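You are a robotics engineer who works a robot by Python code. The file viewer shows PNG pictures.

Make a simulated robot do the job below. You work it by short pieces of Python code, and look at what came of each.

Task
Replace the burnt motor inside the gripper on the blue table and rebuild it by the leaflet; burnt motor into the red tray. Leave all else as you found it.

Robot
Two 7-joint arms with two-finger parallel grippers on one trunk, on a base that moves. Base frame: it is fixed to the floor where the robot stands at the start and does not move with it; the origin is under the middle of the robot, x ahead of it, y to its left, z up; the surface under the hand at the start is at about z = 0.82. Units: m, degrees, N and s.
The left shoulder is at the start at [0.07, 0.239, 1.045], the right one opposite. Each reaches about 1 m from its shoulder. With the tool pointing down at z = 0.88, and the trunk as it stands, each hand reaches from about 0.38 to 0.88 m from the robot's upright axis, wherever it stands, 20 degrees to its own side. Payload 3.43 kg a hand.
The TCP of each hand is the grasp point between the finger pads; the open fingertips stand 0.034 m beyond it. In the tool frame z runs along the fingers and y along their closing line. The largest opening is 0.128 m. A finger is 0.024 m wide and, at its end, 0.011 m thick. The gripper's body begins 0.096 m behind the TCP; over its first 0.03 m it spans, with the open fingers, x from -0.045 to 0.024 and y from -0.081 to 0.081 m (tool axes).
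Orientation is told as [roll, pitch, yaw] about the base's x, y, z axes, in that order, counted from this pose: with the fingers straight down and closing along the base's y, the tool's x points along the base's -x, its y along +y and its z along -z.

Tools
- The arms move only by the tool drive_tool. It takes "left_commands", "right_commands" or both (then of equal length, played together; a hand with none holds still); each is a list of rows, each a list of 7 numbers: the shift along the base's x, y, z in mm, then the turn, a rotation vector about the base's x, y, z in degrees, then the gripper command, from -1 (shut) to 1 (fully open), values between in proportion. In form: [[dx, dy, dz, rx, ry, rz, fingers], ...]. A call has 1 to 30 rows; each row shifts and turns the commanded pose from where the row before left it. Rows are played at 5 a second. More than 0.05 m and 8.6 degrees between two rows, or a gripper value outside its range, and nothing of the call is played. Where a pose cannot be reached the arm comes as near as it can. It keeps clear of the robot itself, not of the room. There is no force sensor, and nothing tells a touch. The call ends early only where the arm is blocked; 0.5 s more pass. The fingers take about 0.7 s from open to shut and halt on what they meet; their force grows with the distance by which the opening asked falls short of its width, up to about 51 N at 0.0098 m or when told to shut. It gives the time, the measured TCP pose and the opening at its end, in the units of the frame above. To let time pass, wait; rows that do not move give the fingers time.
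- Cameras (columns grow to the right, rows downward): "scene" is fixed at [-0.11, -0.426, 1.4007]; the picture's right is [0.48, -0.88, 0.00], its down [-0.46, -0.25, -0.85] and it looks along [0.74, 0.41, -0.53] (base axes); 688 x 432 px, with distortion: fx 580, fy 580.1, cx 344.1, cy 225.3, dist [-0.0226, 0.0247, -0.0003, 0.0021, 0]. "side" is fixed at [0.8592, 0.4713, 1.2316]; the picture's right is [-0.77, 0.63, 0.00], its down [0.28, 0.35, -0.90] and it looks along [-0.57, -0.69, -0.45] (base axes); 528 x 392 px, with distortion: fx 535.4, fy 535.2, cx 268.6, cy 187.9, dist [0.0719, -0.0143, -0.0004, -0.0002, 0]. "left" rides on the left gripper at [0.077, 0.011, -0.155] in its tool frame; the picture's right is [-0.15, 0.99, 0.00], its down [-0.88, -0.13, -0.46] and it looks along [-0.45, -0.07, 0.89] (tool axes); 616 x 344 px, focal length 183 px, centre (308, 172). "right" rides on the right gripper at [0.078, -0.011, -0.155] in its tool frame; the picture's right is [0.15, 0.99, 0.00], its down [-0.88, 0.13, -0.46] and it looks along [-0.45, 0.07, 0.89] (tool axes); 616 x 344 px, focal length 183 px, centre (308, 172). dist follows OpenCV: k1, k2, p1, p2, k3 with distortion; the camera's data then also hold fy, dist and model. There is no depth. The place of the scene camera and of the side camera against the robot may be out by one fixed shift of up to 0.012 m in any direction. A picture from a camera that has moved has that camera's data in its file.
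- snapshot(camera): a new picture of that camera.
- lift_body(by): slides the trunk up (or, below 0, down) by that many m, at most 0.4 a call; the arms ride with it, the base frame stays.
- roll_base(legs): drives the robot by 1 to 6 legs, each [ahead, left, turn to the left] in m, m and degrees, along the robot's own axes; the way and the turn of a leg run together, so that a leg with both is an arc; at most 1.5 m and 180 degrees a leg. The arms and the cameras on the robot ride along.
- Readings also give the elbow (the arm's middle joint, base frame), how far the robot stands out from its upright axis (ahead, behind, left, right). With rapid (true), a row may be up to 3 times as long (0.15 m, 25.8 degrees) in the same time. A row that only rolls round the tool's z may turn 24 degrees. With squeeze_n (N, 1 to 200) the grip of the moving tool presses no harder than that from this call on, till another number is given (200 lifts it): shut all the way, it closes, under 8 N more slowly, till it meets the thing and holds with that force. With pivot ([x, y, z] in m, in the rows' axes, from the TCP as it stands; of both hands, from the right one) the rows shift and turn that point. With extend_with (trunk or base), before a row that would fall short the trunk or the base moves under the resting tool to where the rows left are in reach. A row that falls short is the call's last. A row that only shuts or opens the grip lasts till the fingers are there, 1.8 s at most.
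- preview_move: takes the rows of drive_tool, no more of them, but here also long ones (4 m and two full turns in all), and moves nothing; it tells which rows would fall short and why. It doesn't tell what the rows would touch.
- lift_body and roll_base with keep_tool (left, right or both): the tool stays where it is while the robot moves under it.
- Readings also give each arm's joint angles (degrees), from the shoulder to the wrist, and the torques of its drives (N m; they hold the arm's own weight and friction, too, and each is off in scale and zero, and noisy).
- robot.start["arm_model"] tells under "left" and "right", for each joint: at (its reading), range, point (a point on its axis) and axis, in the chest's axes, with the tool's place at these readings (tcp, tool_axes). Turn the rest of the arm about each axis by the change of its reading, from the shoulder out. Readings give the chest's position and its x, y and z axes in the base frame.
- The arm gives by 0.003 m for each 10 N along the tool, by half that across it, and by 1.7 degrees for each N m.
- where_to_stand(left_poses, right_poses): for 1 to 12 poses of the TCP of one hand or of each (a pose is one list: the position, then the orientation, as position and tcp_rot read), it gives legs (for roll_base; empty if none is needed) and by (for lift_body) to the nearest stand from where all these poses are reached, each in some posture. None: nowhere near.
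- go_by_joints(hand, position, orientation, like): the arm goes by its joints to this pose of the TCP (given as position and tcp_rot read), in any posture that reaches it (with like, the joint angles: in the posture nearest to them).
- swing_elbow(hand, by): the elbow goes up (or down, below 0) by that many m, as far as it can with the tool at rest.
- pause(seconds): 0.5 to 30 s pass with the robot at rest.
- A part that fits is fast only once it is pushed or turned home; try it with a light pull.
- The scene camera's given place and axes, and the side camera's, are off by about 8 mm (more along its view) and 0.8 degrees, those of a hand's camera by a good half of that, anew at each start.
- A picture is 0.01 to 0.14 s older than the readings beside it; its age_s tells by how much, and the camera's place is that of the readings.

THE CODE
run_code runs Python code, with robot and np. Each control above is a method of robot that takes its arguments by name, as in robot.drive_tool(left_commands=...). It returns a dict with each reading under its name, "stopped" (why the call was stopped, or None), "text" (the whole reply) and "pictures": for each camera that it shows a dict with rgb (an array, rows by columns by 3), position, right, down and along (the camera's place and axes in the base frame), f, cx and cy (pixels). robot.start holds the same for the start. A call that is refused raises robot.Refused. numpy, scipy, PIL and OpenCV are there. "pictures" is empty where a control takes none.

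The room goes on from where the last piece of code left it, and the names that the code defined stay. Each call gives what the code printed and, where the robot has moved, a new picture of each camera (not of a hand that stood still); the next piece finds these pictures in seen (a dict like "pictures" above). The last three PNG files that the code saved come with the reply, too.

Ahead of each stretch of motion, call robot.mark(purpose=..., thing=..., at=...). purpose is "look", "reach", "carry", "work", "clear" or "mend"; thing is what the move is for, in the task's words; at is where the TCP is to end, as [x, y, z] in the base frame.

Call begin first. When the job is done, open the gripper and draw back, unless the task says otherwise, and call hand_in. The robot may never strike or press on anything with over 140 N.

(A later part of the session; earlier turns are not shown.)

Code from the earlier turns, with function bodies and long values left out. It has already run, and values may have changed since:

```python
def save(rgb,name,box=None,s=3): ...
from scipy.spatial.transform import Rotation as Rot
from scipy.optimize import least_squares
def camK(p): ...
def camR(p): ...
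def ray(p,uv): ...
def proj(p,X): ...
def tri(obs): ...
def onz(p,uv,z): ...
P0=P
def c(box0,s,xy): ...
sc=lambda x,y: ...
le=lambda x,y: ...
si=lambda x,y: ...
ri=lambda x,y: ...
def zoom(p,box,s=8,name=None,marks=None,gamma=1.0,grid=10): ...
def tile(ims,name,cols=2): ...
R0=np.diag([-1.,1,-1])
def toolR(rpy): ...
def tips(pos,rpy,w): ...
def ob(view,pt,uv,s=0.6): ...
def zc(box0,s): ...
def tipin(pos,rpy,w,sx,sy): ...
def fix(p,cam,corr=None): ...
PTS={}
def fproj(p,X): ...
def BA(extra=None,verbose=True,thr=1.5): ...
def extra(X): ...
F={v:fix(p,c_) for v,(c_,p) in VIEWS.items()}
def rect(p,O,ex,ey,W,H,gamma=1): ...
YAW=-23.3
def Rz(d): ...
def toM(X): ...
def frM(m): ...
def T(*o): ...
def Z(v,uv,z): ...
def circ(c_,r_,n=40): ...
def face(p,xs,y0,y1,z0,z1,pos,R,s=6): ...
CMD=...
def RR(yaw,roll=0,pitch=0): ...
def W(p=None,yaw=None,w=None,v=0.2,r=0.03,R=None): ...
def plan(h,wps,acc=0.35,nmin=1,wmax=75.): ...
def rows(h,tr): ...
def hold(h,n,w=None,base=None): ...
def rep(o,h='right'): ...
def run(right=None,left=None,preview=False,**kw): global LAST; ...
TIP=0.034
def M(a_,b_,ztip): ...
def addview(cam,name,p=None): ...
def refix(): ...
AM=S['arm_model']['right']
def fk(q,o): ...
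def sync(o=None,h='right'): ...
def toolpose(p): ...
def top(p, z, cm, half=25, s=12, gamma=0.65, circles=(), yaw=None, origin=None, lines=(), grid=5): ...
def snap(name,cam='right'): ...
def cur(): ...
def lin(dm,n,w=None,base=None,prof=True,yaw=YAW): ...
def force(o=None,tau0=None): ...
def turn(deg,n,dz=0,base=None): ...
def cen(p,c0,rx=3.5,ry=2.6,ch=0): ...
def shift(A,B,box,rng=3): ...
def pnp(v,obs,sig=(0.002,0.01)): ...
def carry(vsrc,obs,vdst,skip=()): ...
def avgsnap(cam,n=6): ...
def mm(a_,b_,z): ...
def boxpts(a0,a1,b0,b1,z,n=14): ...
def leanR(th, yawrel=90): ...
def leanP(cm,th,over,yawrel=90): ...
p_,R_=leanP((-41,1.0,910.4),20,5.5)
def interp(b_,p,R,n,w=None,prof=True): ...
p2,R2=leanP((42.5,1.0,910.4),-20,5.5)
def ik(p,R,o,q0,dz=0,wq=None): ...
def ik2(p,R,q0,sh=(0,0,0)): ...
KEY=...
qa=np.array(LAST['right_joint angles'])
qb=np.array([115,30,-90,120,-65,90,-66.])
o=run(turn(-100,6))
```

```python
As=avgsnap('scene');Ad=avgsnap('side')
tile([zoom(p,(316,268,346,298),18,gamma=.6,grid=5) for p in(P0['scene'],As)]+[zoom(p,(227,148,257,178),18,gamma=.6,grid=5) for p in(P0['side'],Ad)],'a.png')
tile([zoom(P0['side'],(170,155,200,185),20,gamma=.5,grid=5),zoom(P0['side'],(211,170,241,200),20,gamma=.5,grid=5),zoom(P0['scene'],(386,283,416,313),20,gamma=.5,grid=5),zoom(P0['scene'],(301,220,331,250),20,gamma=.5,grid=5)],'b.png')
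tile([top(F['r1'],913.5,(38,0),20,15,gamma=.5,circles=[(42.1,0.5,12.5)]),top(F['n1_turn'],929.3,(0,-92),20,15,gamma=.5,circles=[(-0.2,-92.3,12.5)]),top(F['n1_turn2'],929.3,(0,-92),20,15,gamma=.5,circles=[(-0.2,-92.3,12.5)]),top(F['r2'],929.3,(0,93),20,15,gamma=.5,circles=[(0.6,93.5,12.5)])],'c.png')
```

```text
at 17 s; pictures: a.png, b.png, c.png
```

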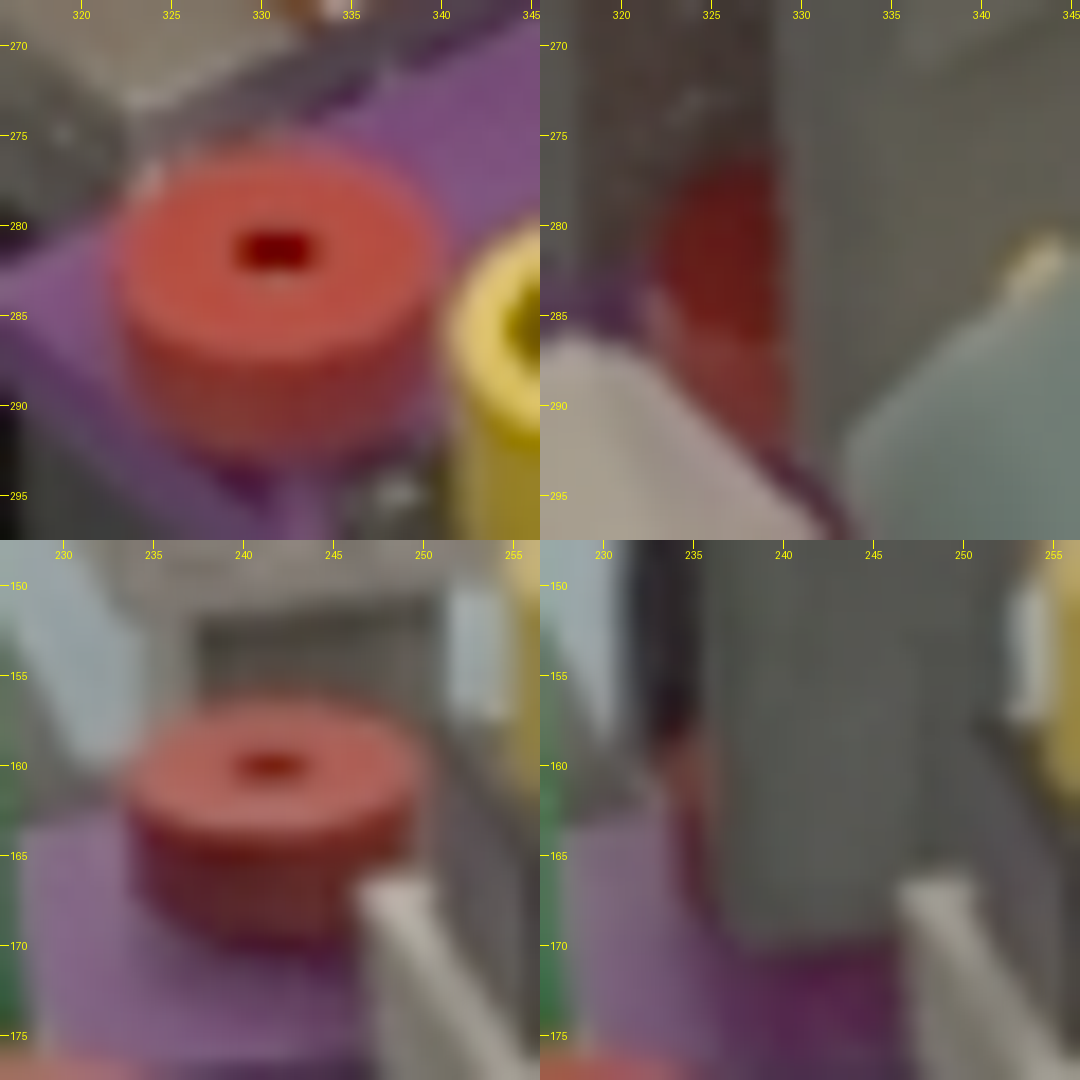

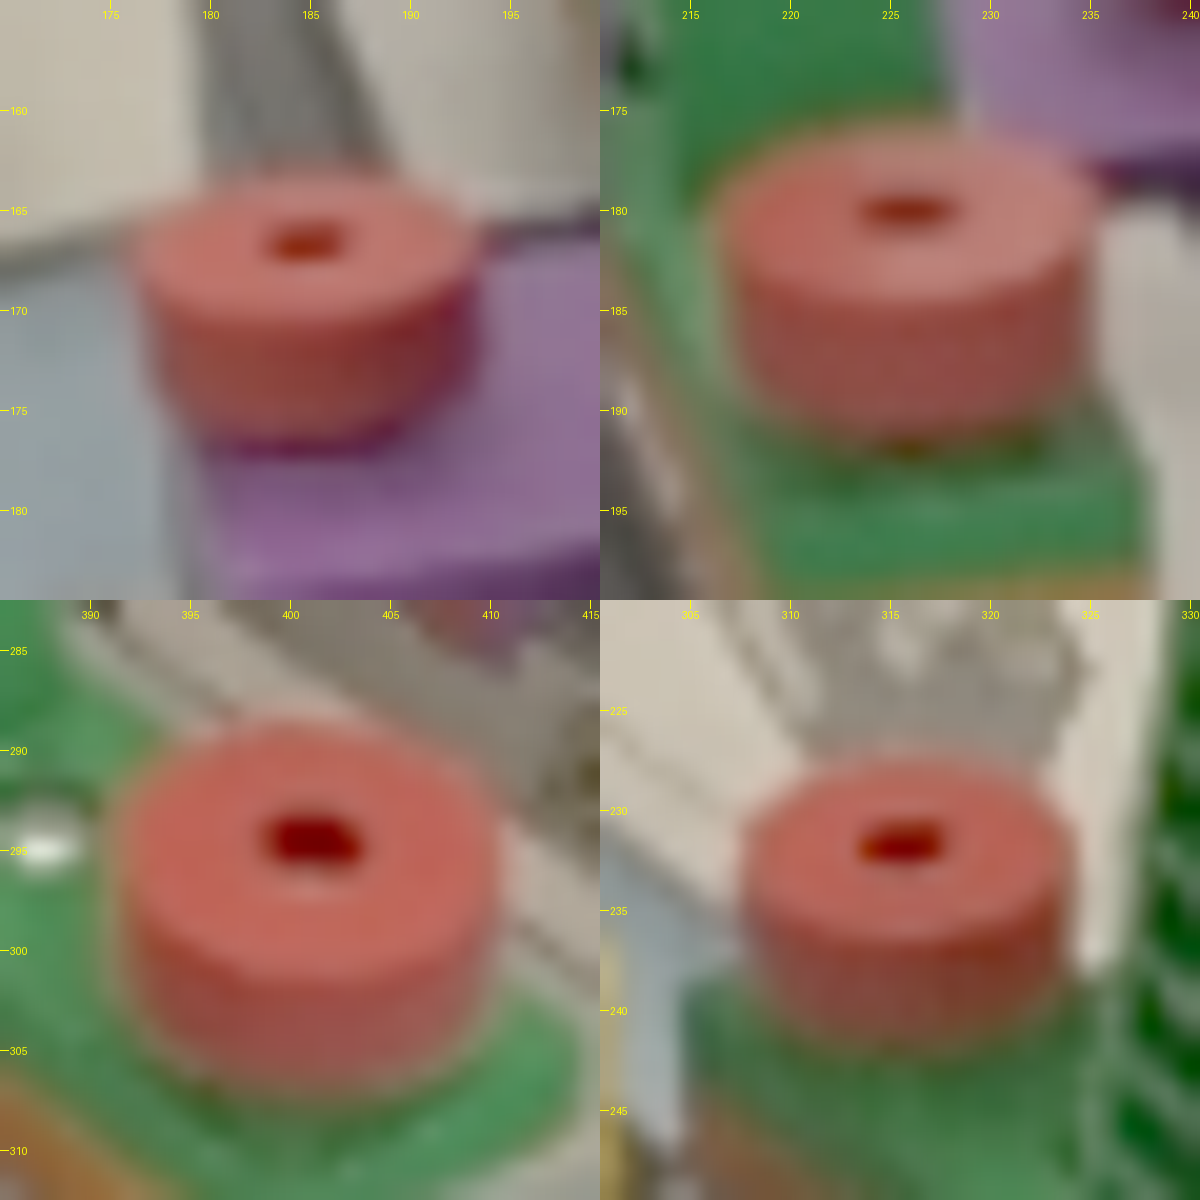

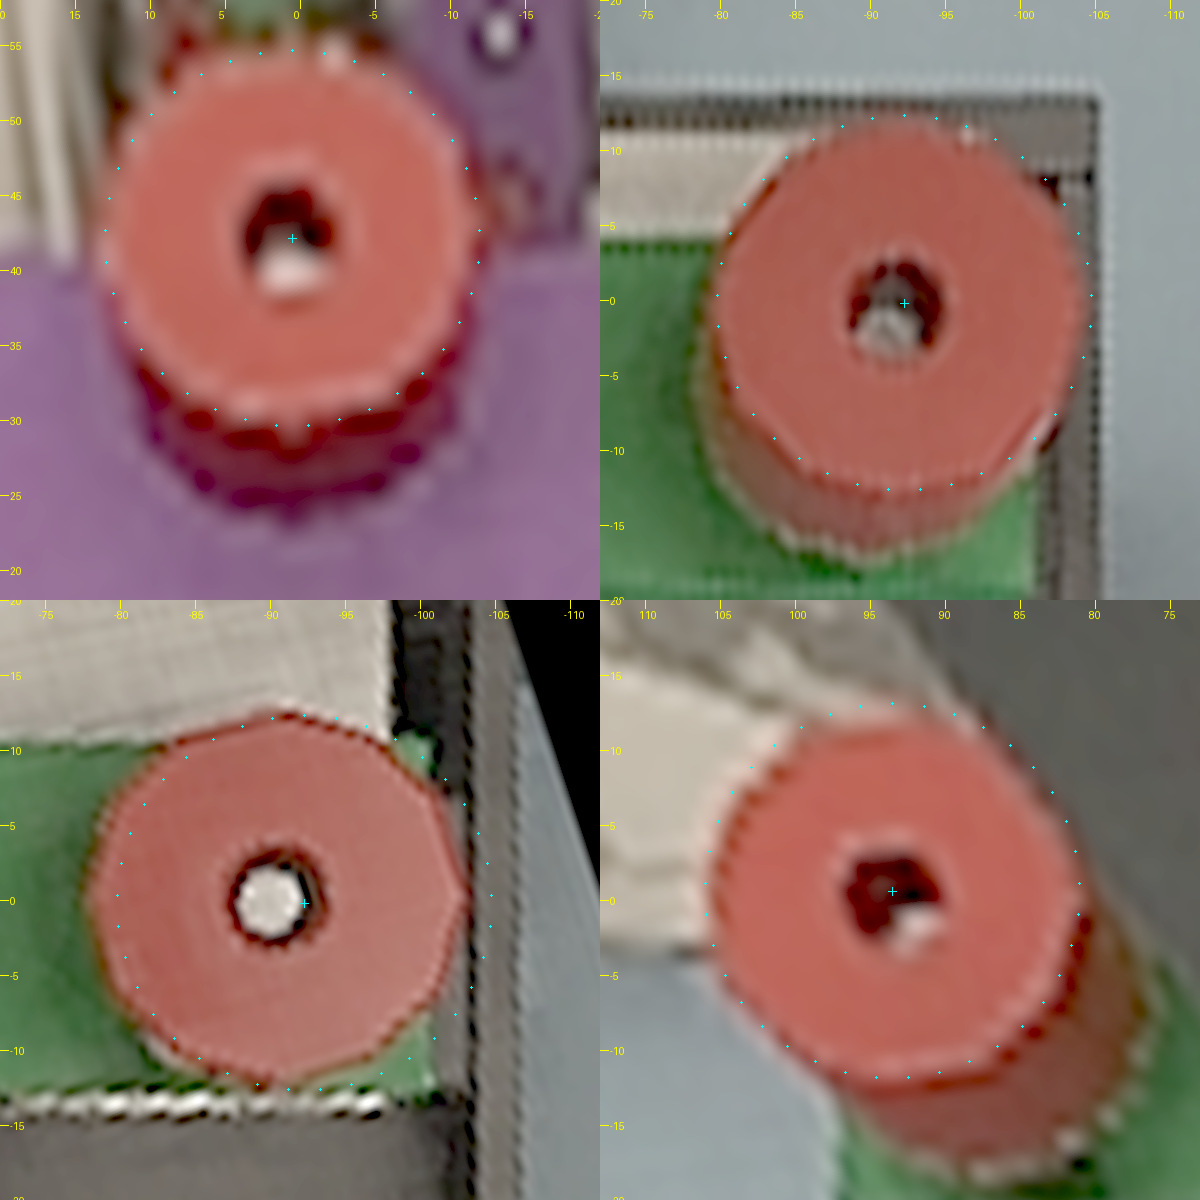

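```python
AX=np.array(AM['axis']);AX/=np.linalg.norm(AX,axis=1)[:,None];PT=np.array(AM['point']);AT=np.array(AM['at']);RG=np.array(AM['range'])
def fkc(q):
    Racc=np.eye(3);t=np.zeros(3);ax=[];pt=[]
    for i in range(7):
        a_=Racc@AX[i];p_=Racc@PT[i]+t;ax.append(a_);pt.append(p_);th=np.radians(q[i]-AT[i])
        K=np.array([[0,-a_[2],a_[1]],[a_[2],0,-a_[0]],[-a_[1],a_[0],0]]);Ri=np.eye(3)+np.sin(th)*K+(1-np.cos(th))*K@K
        Racc=Ri@Racc;t=Ri@(t-p_)+p_
    return Racc@np.array(AM['tcp'])+t,Racc@np.array(AM['tool_axes']).T,np.array(ax),np.array(pt)
def ik3(p,R,q0,st):
    Rc=Rz(st[3]);pc=np.array([0.004+st[0],st[1],1.045+st[2]]);pl=Rc.T@(p-pc);Rl=Rc.T@R.as_matrix()@R0
    def f(q):
        t,Rt,_,_=fkc(q);E=Rt@Rl.T;mg=np.minimum(q-RG[:,0],RG[:,1]-q)
        return np.r_[(t-pl)*1000,Rot.from_matrix(E).as_rotvec(degrees=True)*5,0.3*np.exp(-mg/15)]
    s=least_squares(f,np.clip(q0,RG[:,0]+.1,RG[:,1]-.1),bounds=(RG[:,0],RG[:,1]),max_nfev=40);q=s.x;e=np.abs(s.fun[:6]).max()
    return q,(np.minimum(q-RG[:,0],RG[:,1]-q).min() if e<0.5 else -e)
ks=['nearV','nearVhigh','nearLeanB','farLeanB','bridgeB','railsB','mat1','tray','new'];print(ks)
import itertools
for st in itertools.product((-0.06,0),(0.08,0.15),(-0.08,0.0),(0,12)):
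    out=[]
    for k in ks:
        p,R=KEY[k];q=np.array([-40,130,50,120,-70,80,0.]);q[6]=np.clip(-66-(R.as_euler('xyz',degrees=True)[2]-YAW),-160,160);out.append(round(ik3(p,R,q,st)[1]))
    print(st,out)
```

```text
['nearV', 'nearVhigh', 'nearLeanB', 'farLeanB', 'bridgeB', 'railsB', 'mat1', 'tray', 'new']
(-0.06, 0.08, -0.08, 0) [9, 6, 7, 4, 9, 26, 15, -39, 5]
(-0.06, 0.08, -0.08, 12) [18, 15, 4, 18, 22, 18, 18, 3, 7]
(-0.06, 0.08, 0.0, 0) [9, 8, 6, 4, 8, 25, 24, -40, 7]
(-0.06, 0.08, 0.0, 12) [12, 20, -8, 19, 18, 20, 21, 3, 10]
(-0.06, 0.15, -0.08, 0) [16, 11, 10, 8, 15, 18, 1, -39, -13]
(-0.06, 0.15, -0.08, 12) [19, 18, 3, 21, 24, 20, 13, -1, -13]
(-0.06, 0.15, 0.0, 0) [16, 15, 4, 8, 15, 23, 6, -39, -9]
(-0.06, 0.15, 0.0, 12) [13, 23, -11, 23, 19, 4, 1, 0, -7]
(0, 0.08, -0.08, 0) [12, 9, 3, 9, 12, 19, 20, -4, 11]
(0, 0.08, -0.08, 12) [9, 17, -11, 22, 14, 15, 18, 14, 11]
(0, 0.08, 0.0, 0) [10, 11, -11, 9, 11, 16, 17, -5, 12]
(0, 0.08, 0.0, 12) [2, 14, -37, 24, 8, 12, 15, 13, 5]
(0, 0.15, -0.08, 0) [16, 14, 1, 13, 19, 17, 15, -3, -2]
(0, 0.15, -0.08, 12) [10, 18, -13, 21, 15, 20, 12, 13, -4]
(0, 0.15, 0.0, 0) [10, 18, -17, 14, 17, 9, 5, -4, 0]
(0, 0.15, 0.0, 12) [3, 15, -39, 27, 9, 1, 20, 14, -1]
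at 17 s; pictures: none, as the robot has not moved
```

```python
def leanRb(th,yawrel=0):  # th>0: finger tips point toward +b (hand leans to the right)
    return Rot.from_rotvec(np.radians(th)*(Rz(YAW)@np.array([1.,0,0])))*RR(YAW+yawrel)
def poseAt(cm,R,over):
    z=(R.as_matrix()@R0)[:,2];return frM(np.array(cm)/1000)+z*(over/1000-TIP)
R_=leanRb(11);p_=poseAt((-41.0,0.9,910.45),R_,5.0);print(toM(p_)*1000,((R_.as_matrix()@R0).T@Rz(YAW)).round(2))
robot.mark(purpose='mend',thing='near red cap: leaning grip under its rim',at=p_.tolist())
tr=lin([0,0,-8],1);tr+=hold('right',1,w=0.032,base=tr[-1]);tr+=interp(tr[-1],p_,R_,4);tr+=hold('right',1,base=tr[-1]);tr+=hold('right',2,w=0,base=tr[-1])
print(run(tr,preview=True))
o=run(tr);print(force());snap('n1_hook')
tile([zoom(F['n1_hook'],(270,120,340,190),10,gamma=.6,grid=5),zoom(avgsnap('scene'),(305,255,355,305),14,gamma=.6,grid=5)],'a.png')
```

```text
[-41.      -4.6335 938.9172] [[-1.    0.    0.  ]
 [-0.    0.98  0.19]
 [-0.    0.19 -0.98]]
every row is in reach
t=19.3 stop=None pos=[ 0.4158 -0.1259  0.9389] M=[-41.2  -5.3 938.9] err=[-0.4 -0.6 -0. ] rot=[10.9, 0.2, -23.6] w=0.0252
   q=[-52.8, 139.7, 71.2, 136.1, -69.8, 65.2, -67.0] tau=[19.75, 5.15, 8.31, -4.61, -0.43, -0.63, -0.2]
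[-0.5  3.8 -5.6]
at 19 s; pictures: scene, right, side, a.png
```

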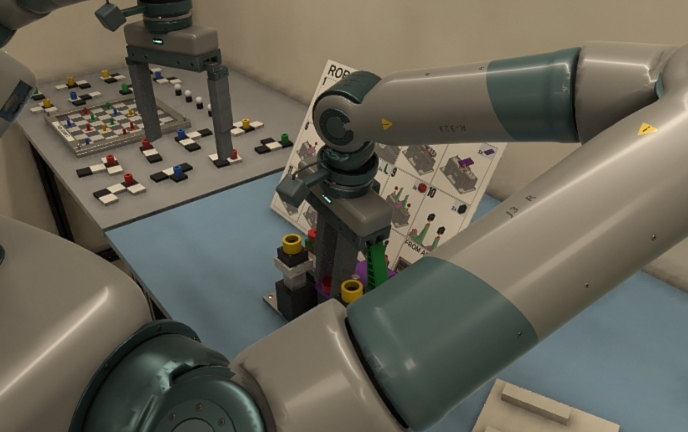

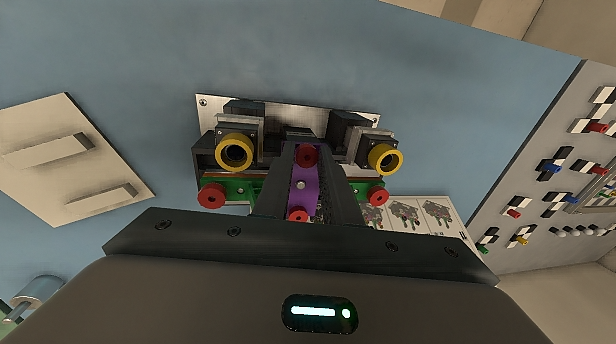

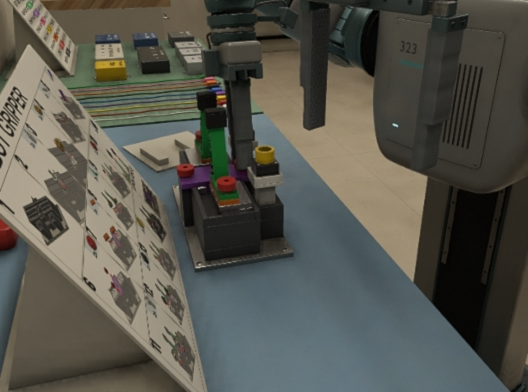

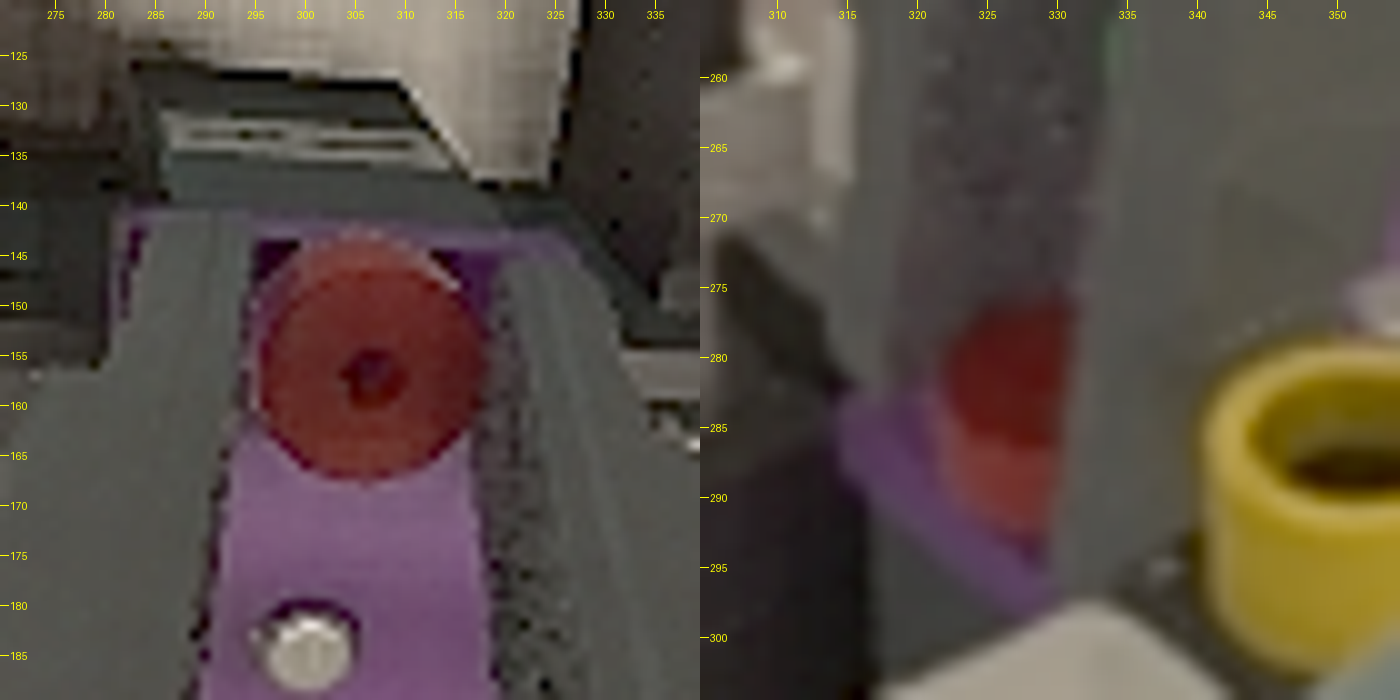

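```python
HOOK=dict(CMD['right']);TAUH=np.array(o['right_joint torques']);Rh=HOOK['R'].as_matrix()@R0
def loaded(ey,ez):
    return HOOK['p']+Rh[:,1]*ey/1000-Rh[:,2]*ez/1000, leanRb(11+0.3*ey)
robot.mark(purpose='work',thing='near red cap: lever it off its stud',at=loaded(8,9)[0].tolist())
tr=interp(CMD['right'],*loaded(8,1),2);tr+=interp(tr[-1],*loaded(8,9),2)
o=run(tr);print(force(tau0=TAUH));snap('n1_hook2')
tile([zoom(F['n1_hook2'],(270,120,340,190),10,gamma=.6,grid=5),zoom(avgsnap('scene'),(305,255,355,305),14,gamma=.6,grid=5)],'a.png')
```

```text
t=20.5 stop=None pos=[ 0.4159 -0.1261  0.939 ] M=[-41.   -5.5 939. ] err=[ -2.7  -6.4 -10.3] rot=[11.2, 0.7, -23.7] w=0.0251
   q=[-52.7, 139.7, 71.2, 136.1, -69.6, 64.8, -67.1] tau=[28.72, 4.89, 17.51, -10.1, -1.96, -5.31, -0.21]
[-1.1 16.1 22.6]
at 21 s; pictures: scene, side, a.png
```

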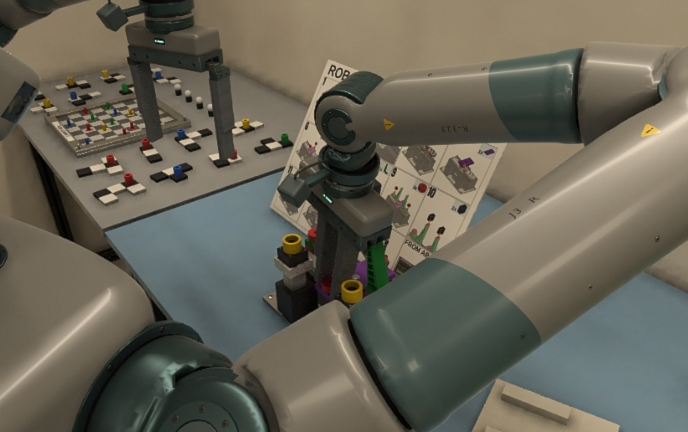

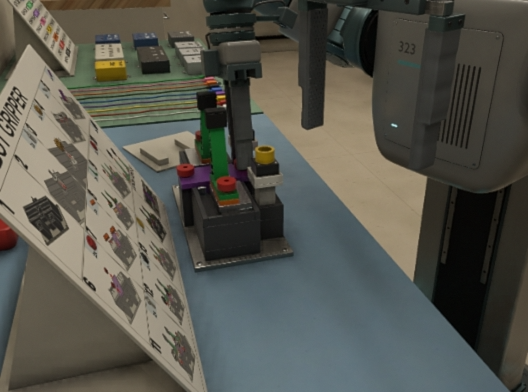

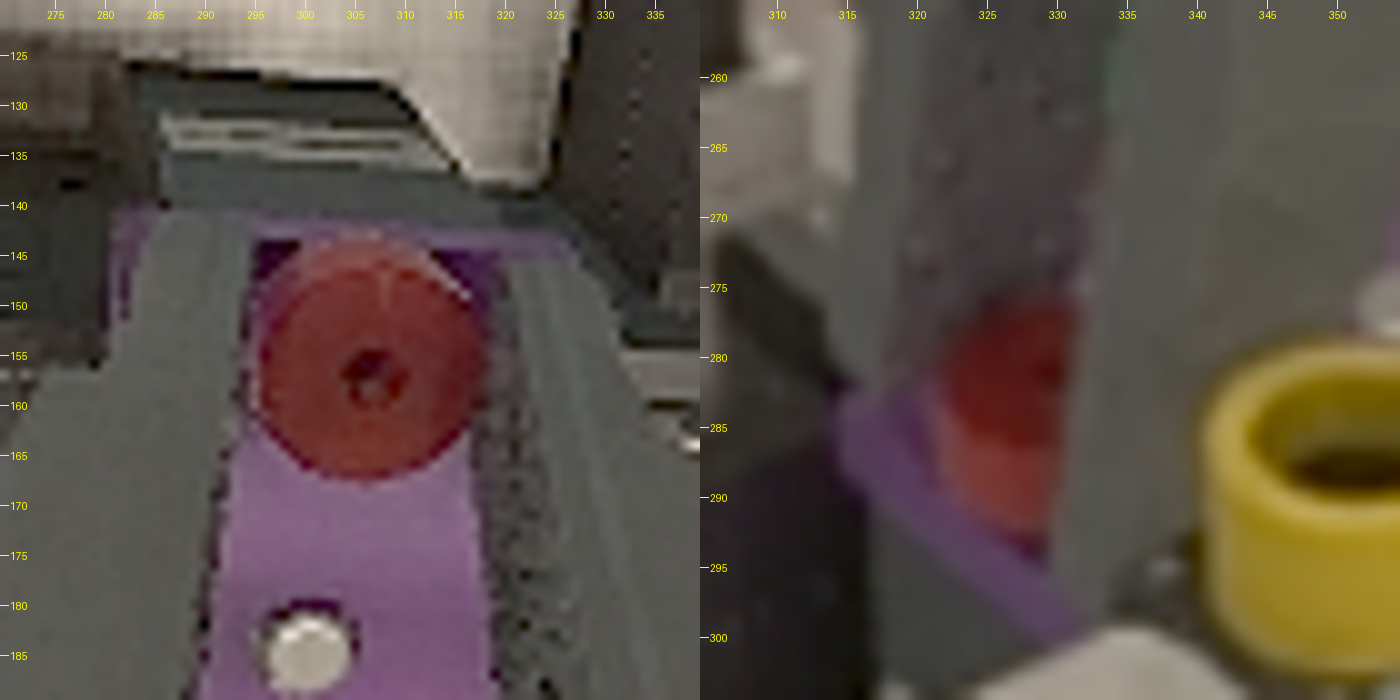

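```python
def loaded(ey,ez):
    return HOOK['p']+Rh[:,1]*ey/1000-Rh[:,2]*ez/1000, leanRb(11+0.27*ey)
o=run(interp(CMD['right'],*loaded(18,11.5),3));print(force(tau0=TAUH));snap('n1_hook3')
tile([zoom(F['n1_hook3'],(270,120,340,190),10,gamma=.6,grid=5),zoom(avgsnap('scene'),(305,255,355,305),14,gamma=.6,grid=5)],'a.png')
```

```text
t=21.5 stop=None pos=[ 0.4158 -0.1263  0.9391] M=[-41.   -5.7 939.1] err=[ -6.5 -15.2 -14.5] rot=[11.9, 0.3, -23.8] w=0.0251
   q=[-52.6, 140.0, 71.1, 136.2, -70.0, 64.2, -66.6] tau=[32.25, 8.99, 25.7, -15.93, -3.81, -11.33, -0.3]
[-3.6 41.7 30.7]
at 21 s; pictures: scene, side, a.png
```

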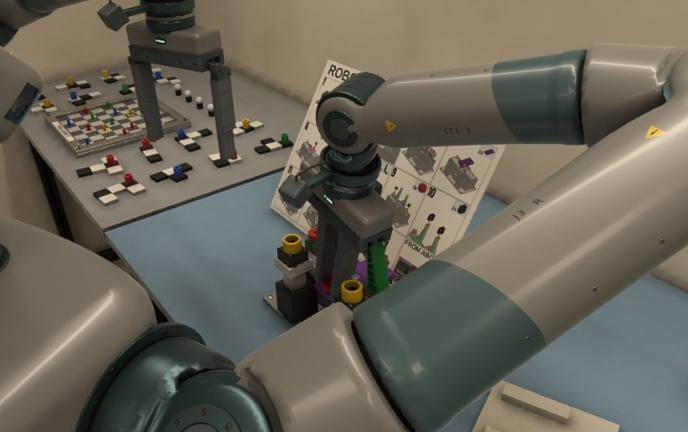

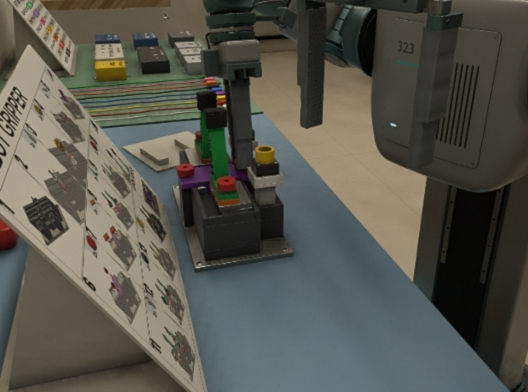

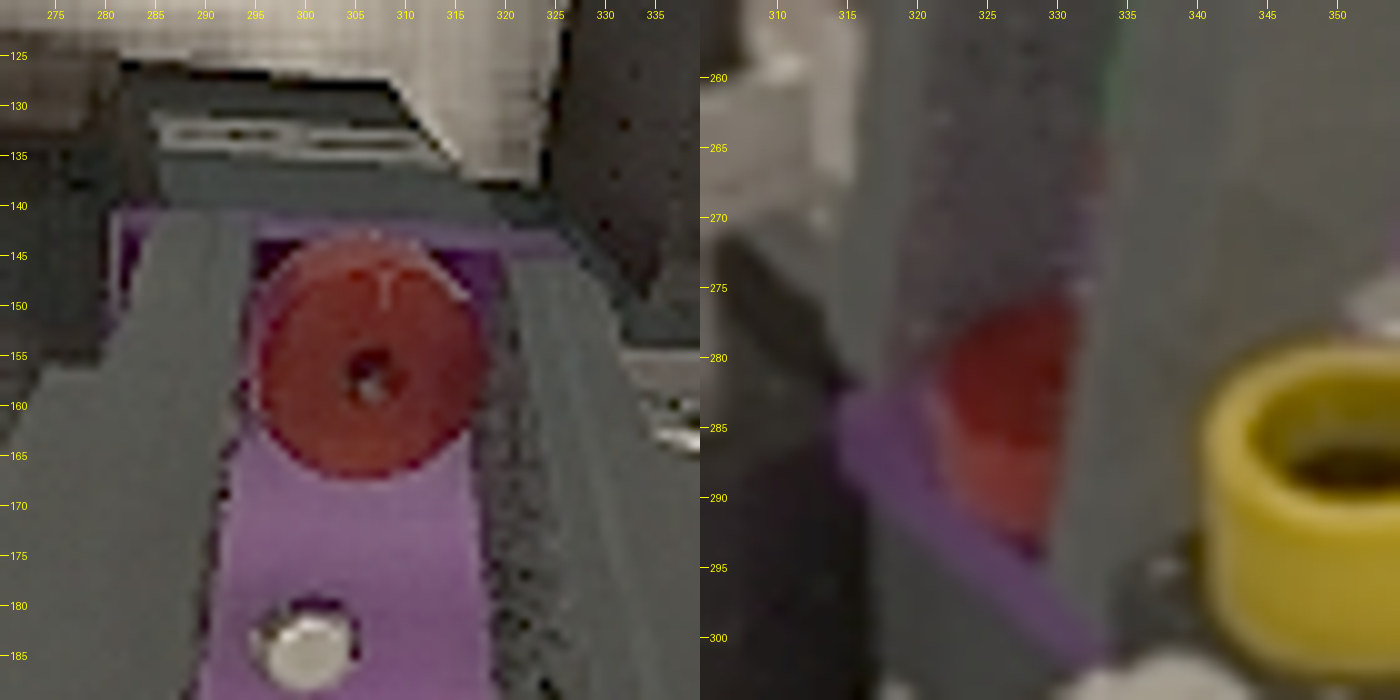

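```python
o=run(interp(CMD['right'],*loaded(19,14.5),2));print(force(tau0=TAUH));snap('n1_hook4')
tile([zoom(F['n1_hook4'],(270,120,340,190),10,gamma=.6,grid=5),zoom(avgsnap('scene'),(305,255,355,305),14,gamma=.6,grid=5)],'a.png')
```

```text
t=22.2 stop=None pos=[ 0.4164 -0.1266  0.9407] M=[-40.3  -5.7 940.7] err=[ -6.1 -15.9 -16.1] rot=[11.8, 0.9, -23.9] w=0.0252
   q=[-52.5, 139.8, 71.2, 135.9, -69.3, 64.3, -67.0] tau=[35.3, 7.96, 28.62, -18.57, -4.47, -12.36, -0.27]
[-1.6 45.1 39.1]
at 22 s; pictures: scene, side, a.png
```

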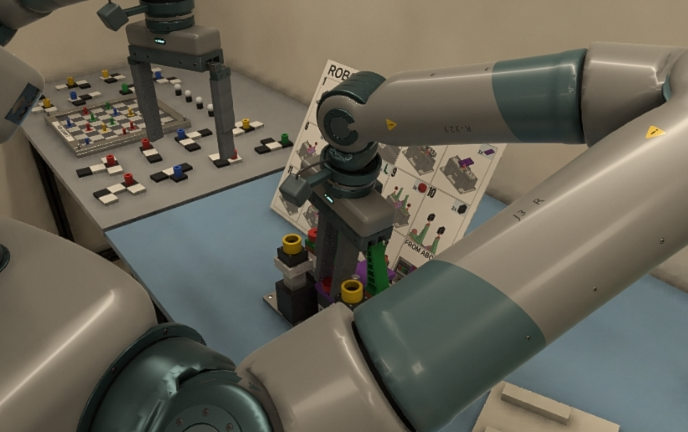

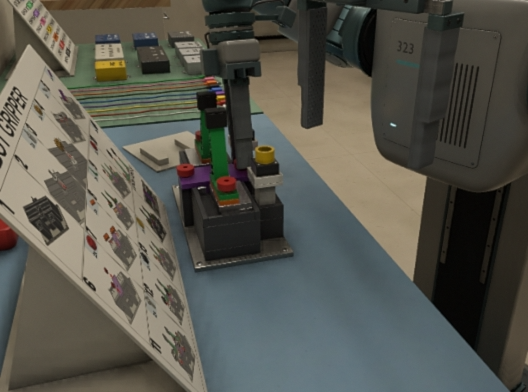

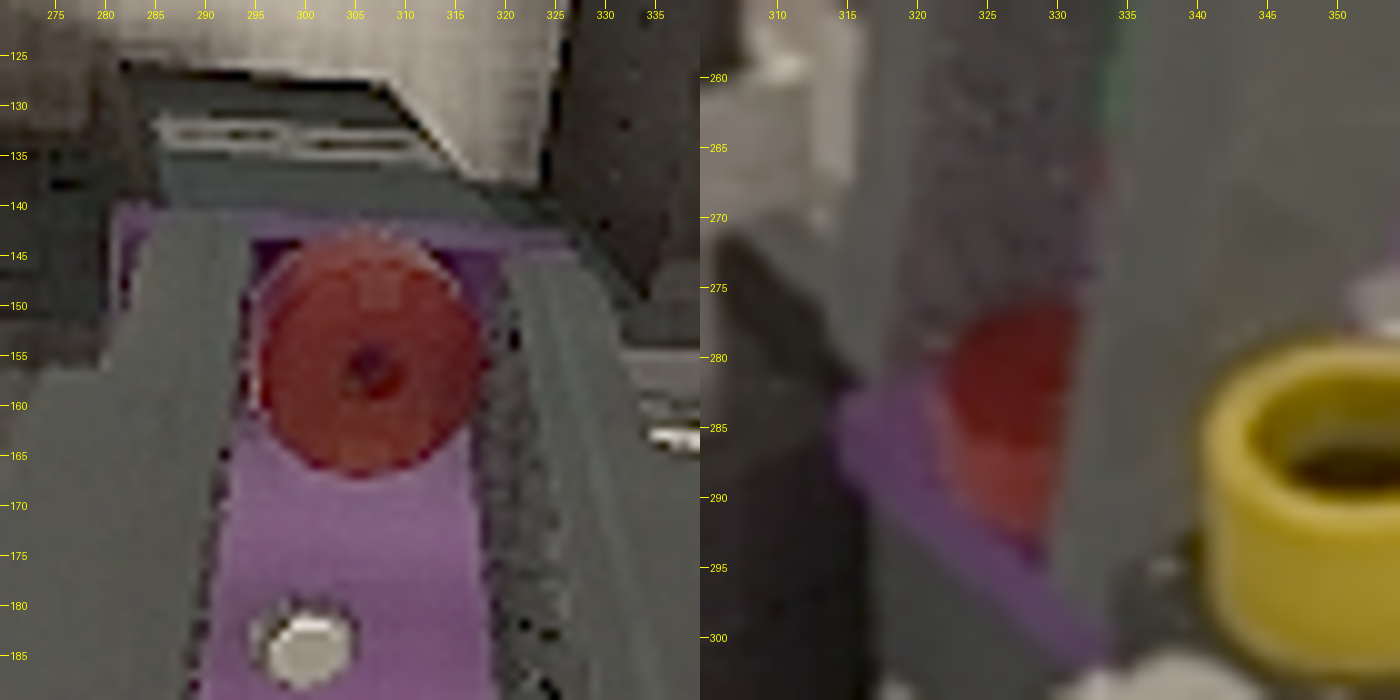

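```python
def turn(deg,n,dz=0,base=None,w=None):
    b_=base or CMD['right'];out=[]
    sp=np.minimum(1,np.minimum(np.arange(n)+1,n-np.arange(n))/2.5);ts=np.cumsum(sp)/sp.sum()
    for t in ts: out.append(dict(p=b_['p']+np.array([0,0,dz/1000*t]),R=Rot.from_euler('z',deg*t,degrees=True)*b_['R'],w=b_['w'] if w is None else w))
    return out
NP=M(-41.2,0.9,902.9)
robot.mark(purpose='mend',thing='near red cap: unload and grip anew to unscrew it',at=NP.tolist())
tr=interp(CMD['right'],HOOK['p']+[0,0,0.0015],HOOK['R'],3);tr+=hold('right',1,w=0.034,base=tr[-1]);tr+=interp(tr[-1],NP,RR(YAW),3)
tr+=turn(-222,12,base=tr[-1]);tr+=hold('right',1,base=tr[-1]);tr+=hold('right',2,w=0,base=tr[-1])
print(run(tr,preview=True))
o=run(tr);TAU1=np.array(o['right_joint torques']);snap('n1_g3');A1=avgsnap('scene');A2=avgsnap('side')
tile([zoom(F['n1_g3'],(288,138,324,174),16,gamma=.6,grid=5),zoom(A1,(316,268,346,298),18,gamma=.6,grid=5),zoom(A2,(227,148,257,178),18,gamma=.6,grid=5)],'a.png')
```

```text
every row is in reach
STOPPED clock: 22.9
left_position: [0.469, 0.1528, 1.0686]
left_tcp_rot: [0.0, 0.1, 0.2]
left_gripper_width: 0.128
left_joint angles: [117.2, 36.5, -81.4, 113.4, -59.5, 102.8, -97.9]
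left_joint torques: [19.2, -2.26, 8.77, -3.13, 0.14, 0.09, 0.15]
left_elbow: [0.3886, 0.4711, 1.2153]
right_position: [0.4141, -0.1228, 0.9507]
right_tcp_rot: [10.8, 0.7, -24.0]
right_gripper_width: 0.0001
right_joint angles: [-51.2, 139.6, 71.1, 135.4, -67.4, 65.4, -68.1]
right_joint torques: [17.96, 5.04, 5.31, -2.25, 0.56, 0.98, -0.17]
right_elbow: [0.3444, -0.4899, 1.2555]
right joints allow a turn about the tool's z of: [250.0, -100.0]
trunk travel left (down, up): [-0.525, 0.415]
robot x, y, heading: [-0.0001, 0.0005, -0.3]
stands out: [0.513, 0.299, 0.541, 0.572]
chest position: [0.0042, 0.0001, 1.0448]
chest axes: [[1.0, 0.0007, -0.0036], [-0.0007, 1.0, -0.0002], [0.0036, 0.0002, 1.0]]
stopped in row 2 (right hand): the arm was blocked; the commanded pose is now the measured one
t=22.9 stop=stopped in row 2 (right hand): the arm was blocked; the commanded pose is now the measured one pos=[ 0.4141 -0.1228  0.9507] M=[-43.9  -3.1 950.7] err=[-4.1 -2.6 13.8] rot=[10.8, 0.7, -24.0] w=0.0001
   q=[-51.2, 139.6, 71.1, 135.4, -67.4, 65.4, -68.1] tau=[17.96, 5.04, 5.31, -2.25, 0.56, 0.98, -0.17]
at 23 s; pictures: scene, right, left, side, a.png
```

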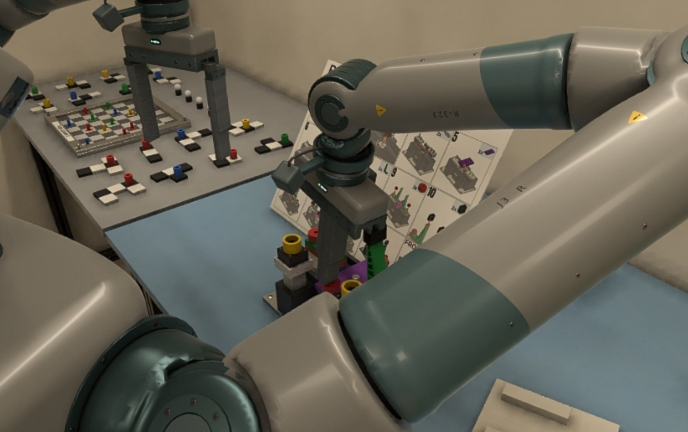

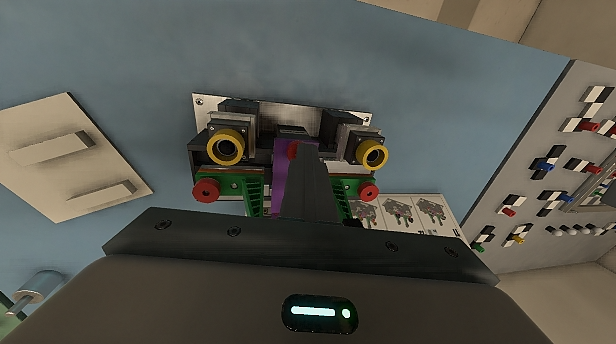

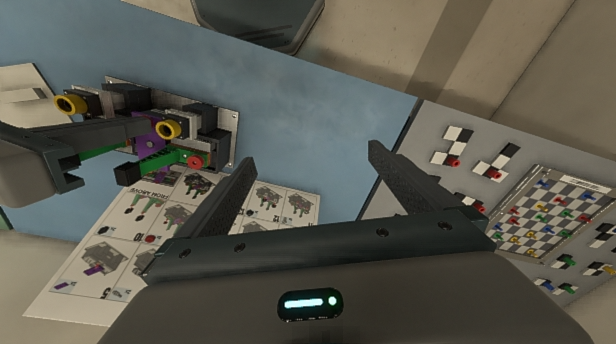

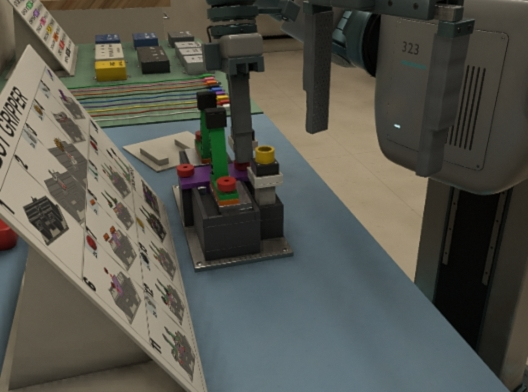

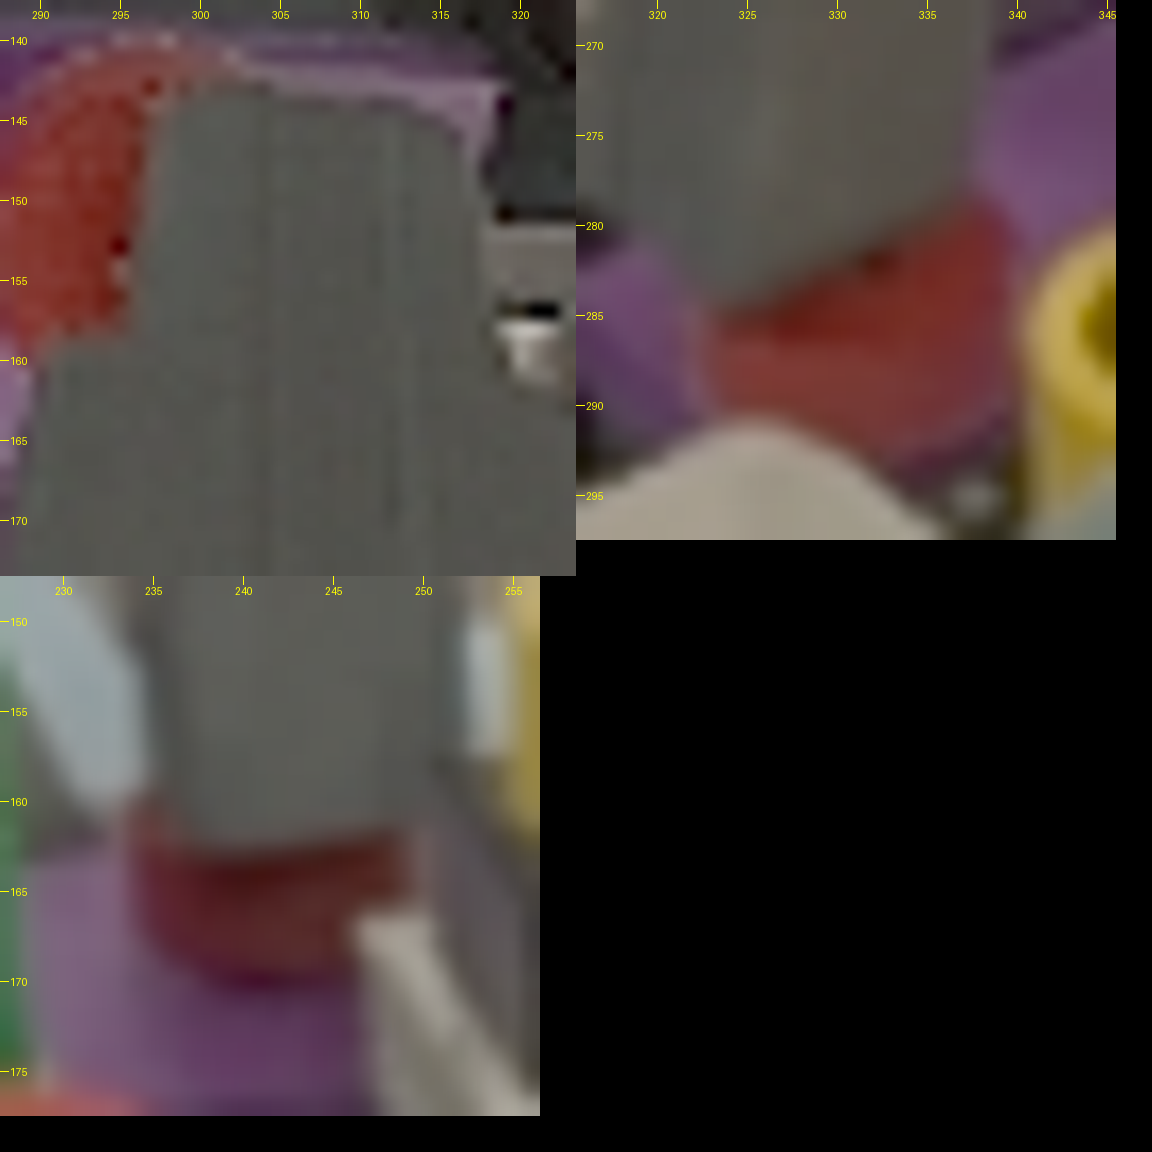

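```python
CMD['right']=dict(p=np.array(o['right_position']),R=Rot.from_euler('xyz',o['right_tcp_rot'],degrees=True),w=0.0)
robot.mark(purpose='mend',thing='near red cap: lift off and grip anew',at=NP.tolist())
tr=lin([0,0,5],1);tr+=interp(tr[-1],M(-41.2,0.9,921),RR(YAW),3,w=0.036)
o=run(tr);snap('r3')
zoom(seen['right'] if False else F['r3'],(200,80,405,225),7,'a.png',gamma=.7,marks=fproj(F['r3'],np.array(list(PTS.values()))))
print(o['text'])
```

```text
t=24.2 stop=None pos=[ 0.4179 -0.124   0.9537] M=[-40.   -2.7 953.7] err=[-0.3 -3.8 -1.3] rot=[-0.2, 0.0, -23.2] w=0.036
   q=[-51.5, 146.6, 71.3, 130.0, -62.4, 74.0, -69.5] tau=[21.6, 3.68, 8.12, -4.28, 0.11, 0.02, -0.2]
clock: 24.2
left_position: [0.4684, 0.1504, 1.0695]
left_tcp_rot: [0.0, 0.1, 0.1]
left_gripper_width: 0.128
left_joint angles: [117.2, 36.5, -81.4, 113.4, -59.5, 102.9, -97.9]
left_joint torques: [20.4, -2.04, 9.19, -4.03, 0.16, 0.13, -0.02]
left_elbow: [0.39, 0.4694, 1.2169]
right_position: [0.4179, -0.124, 0.9537]
right_tcp_rot: [-0.2, 0.0, -23.2]
right_gripper_width: 0.036
right_joint angles: [-51.5, 146.6, 71.3, 130.0, -62.4, 74.0, -69.5]
right_joint torques: [21.6, 3.68, 8.12, -4.28, 0.11, 0.02, -0.2]
right_elbow: [0.3688, -0.4479, 1.2695]
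right joints allow a turn about the tool's z of: [240.0, -100.0]
trunk travel left (down, up): [-0.525, 0.415]
robot x, y, heading: [0.0058, -0.0, -0.1]
stands out: [0.513, 0.299, 0.541, 0.526]
chest position: [0.0039, 0.0004, 1.0452]
chest axes: [[1.0, -0.0011, -0.0037], [0.0011, 1.0, -0.0001], [0.0037, 0.0001, 1.0]]
at 24 s; pictures: scene, right, side, a.png
```

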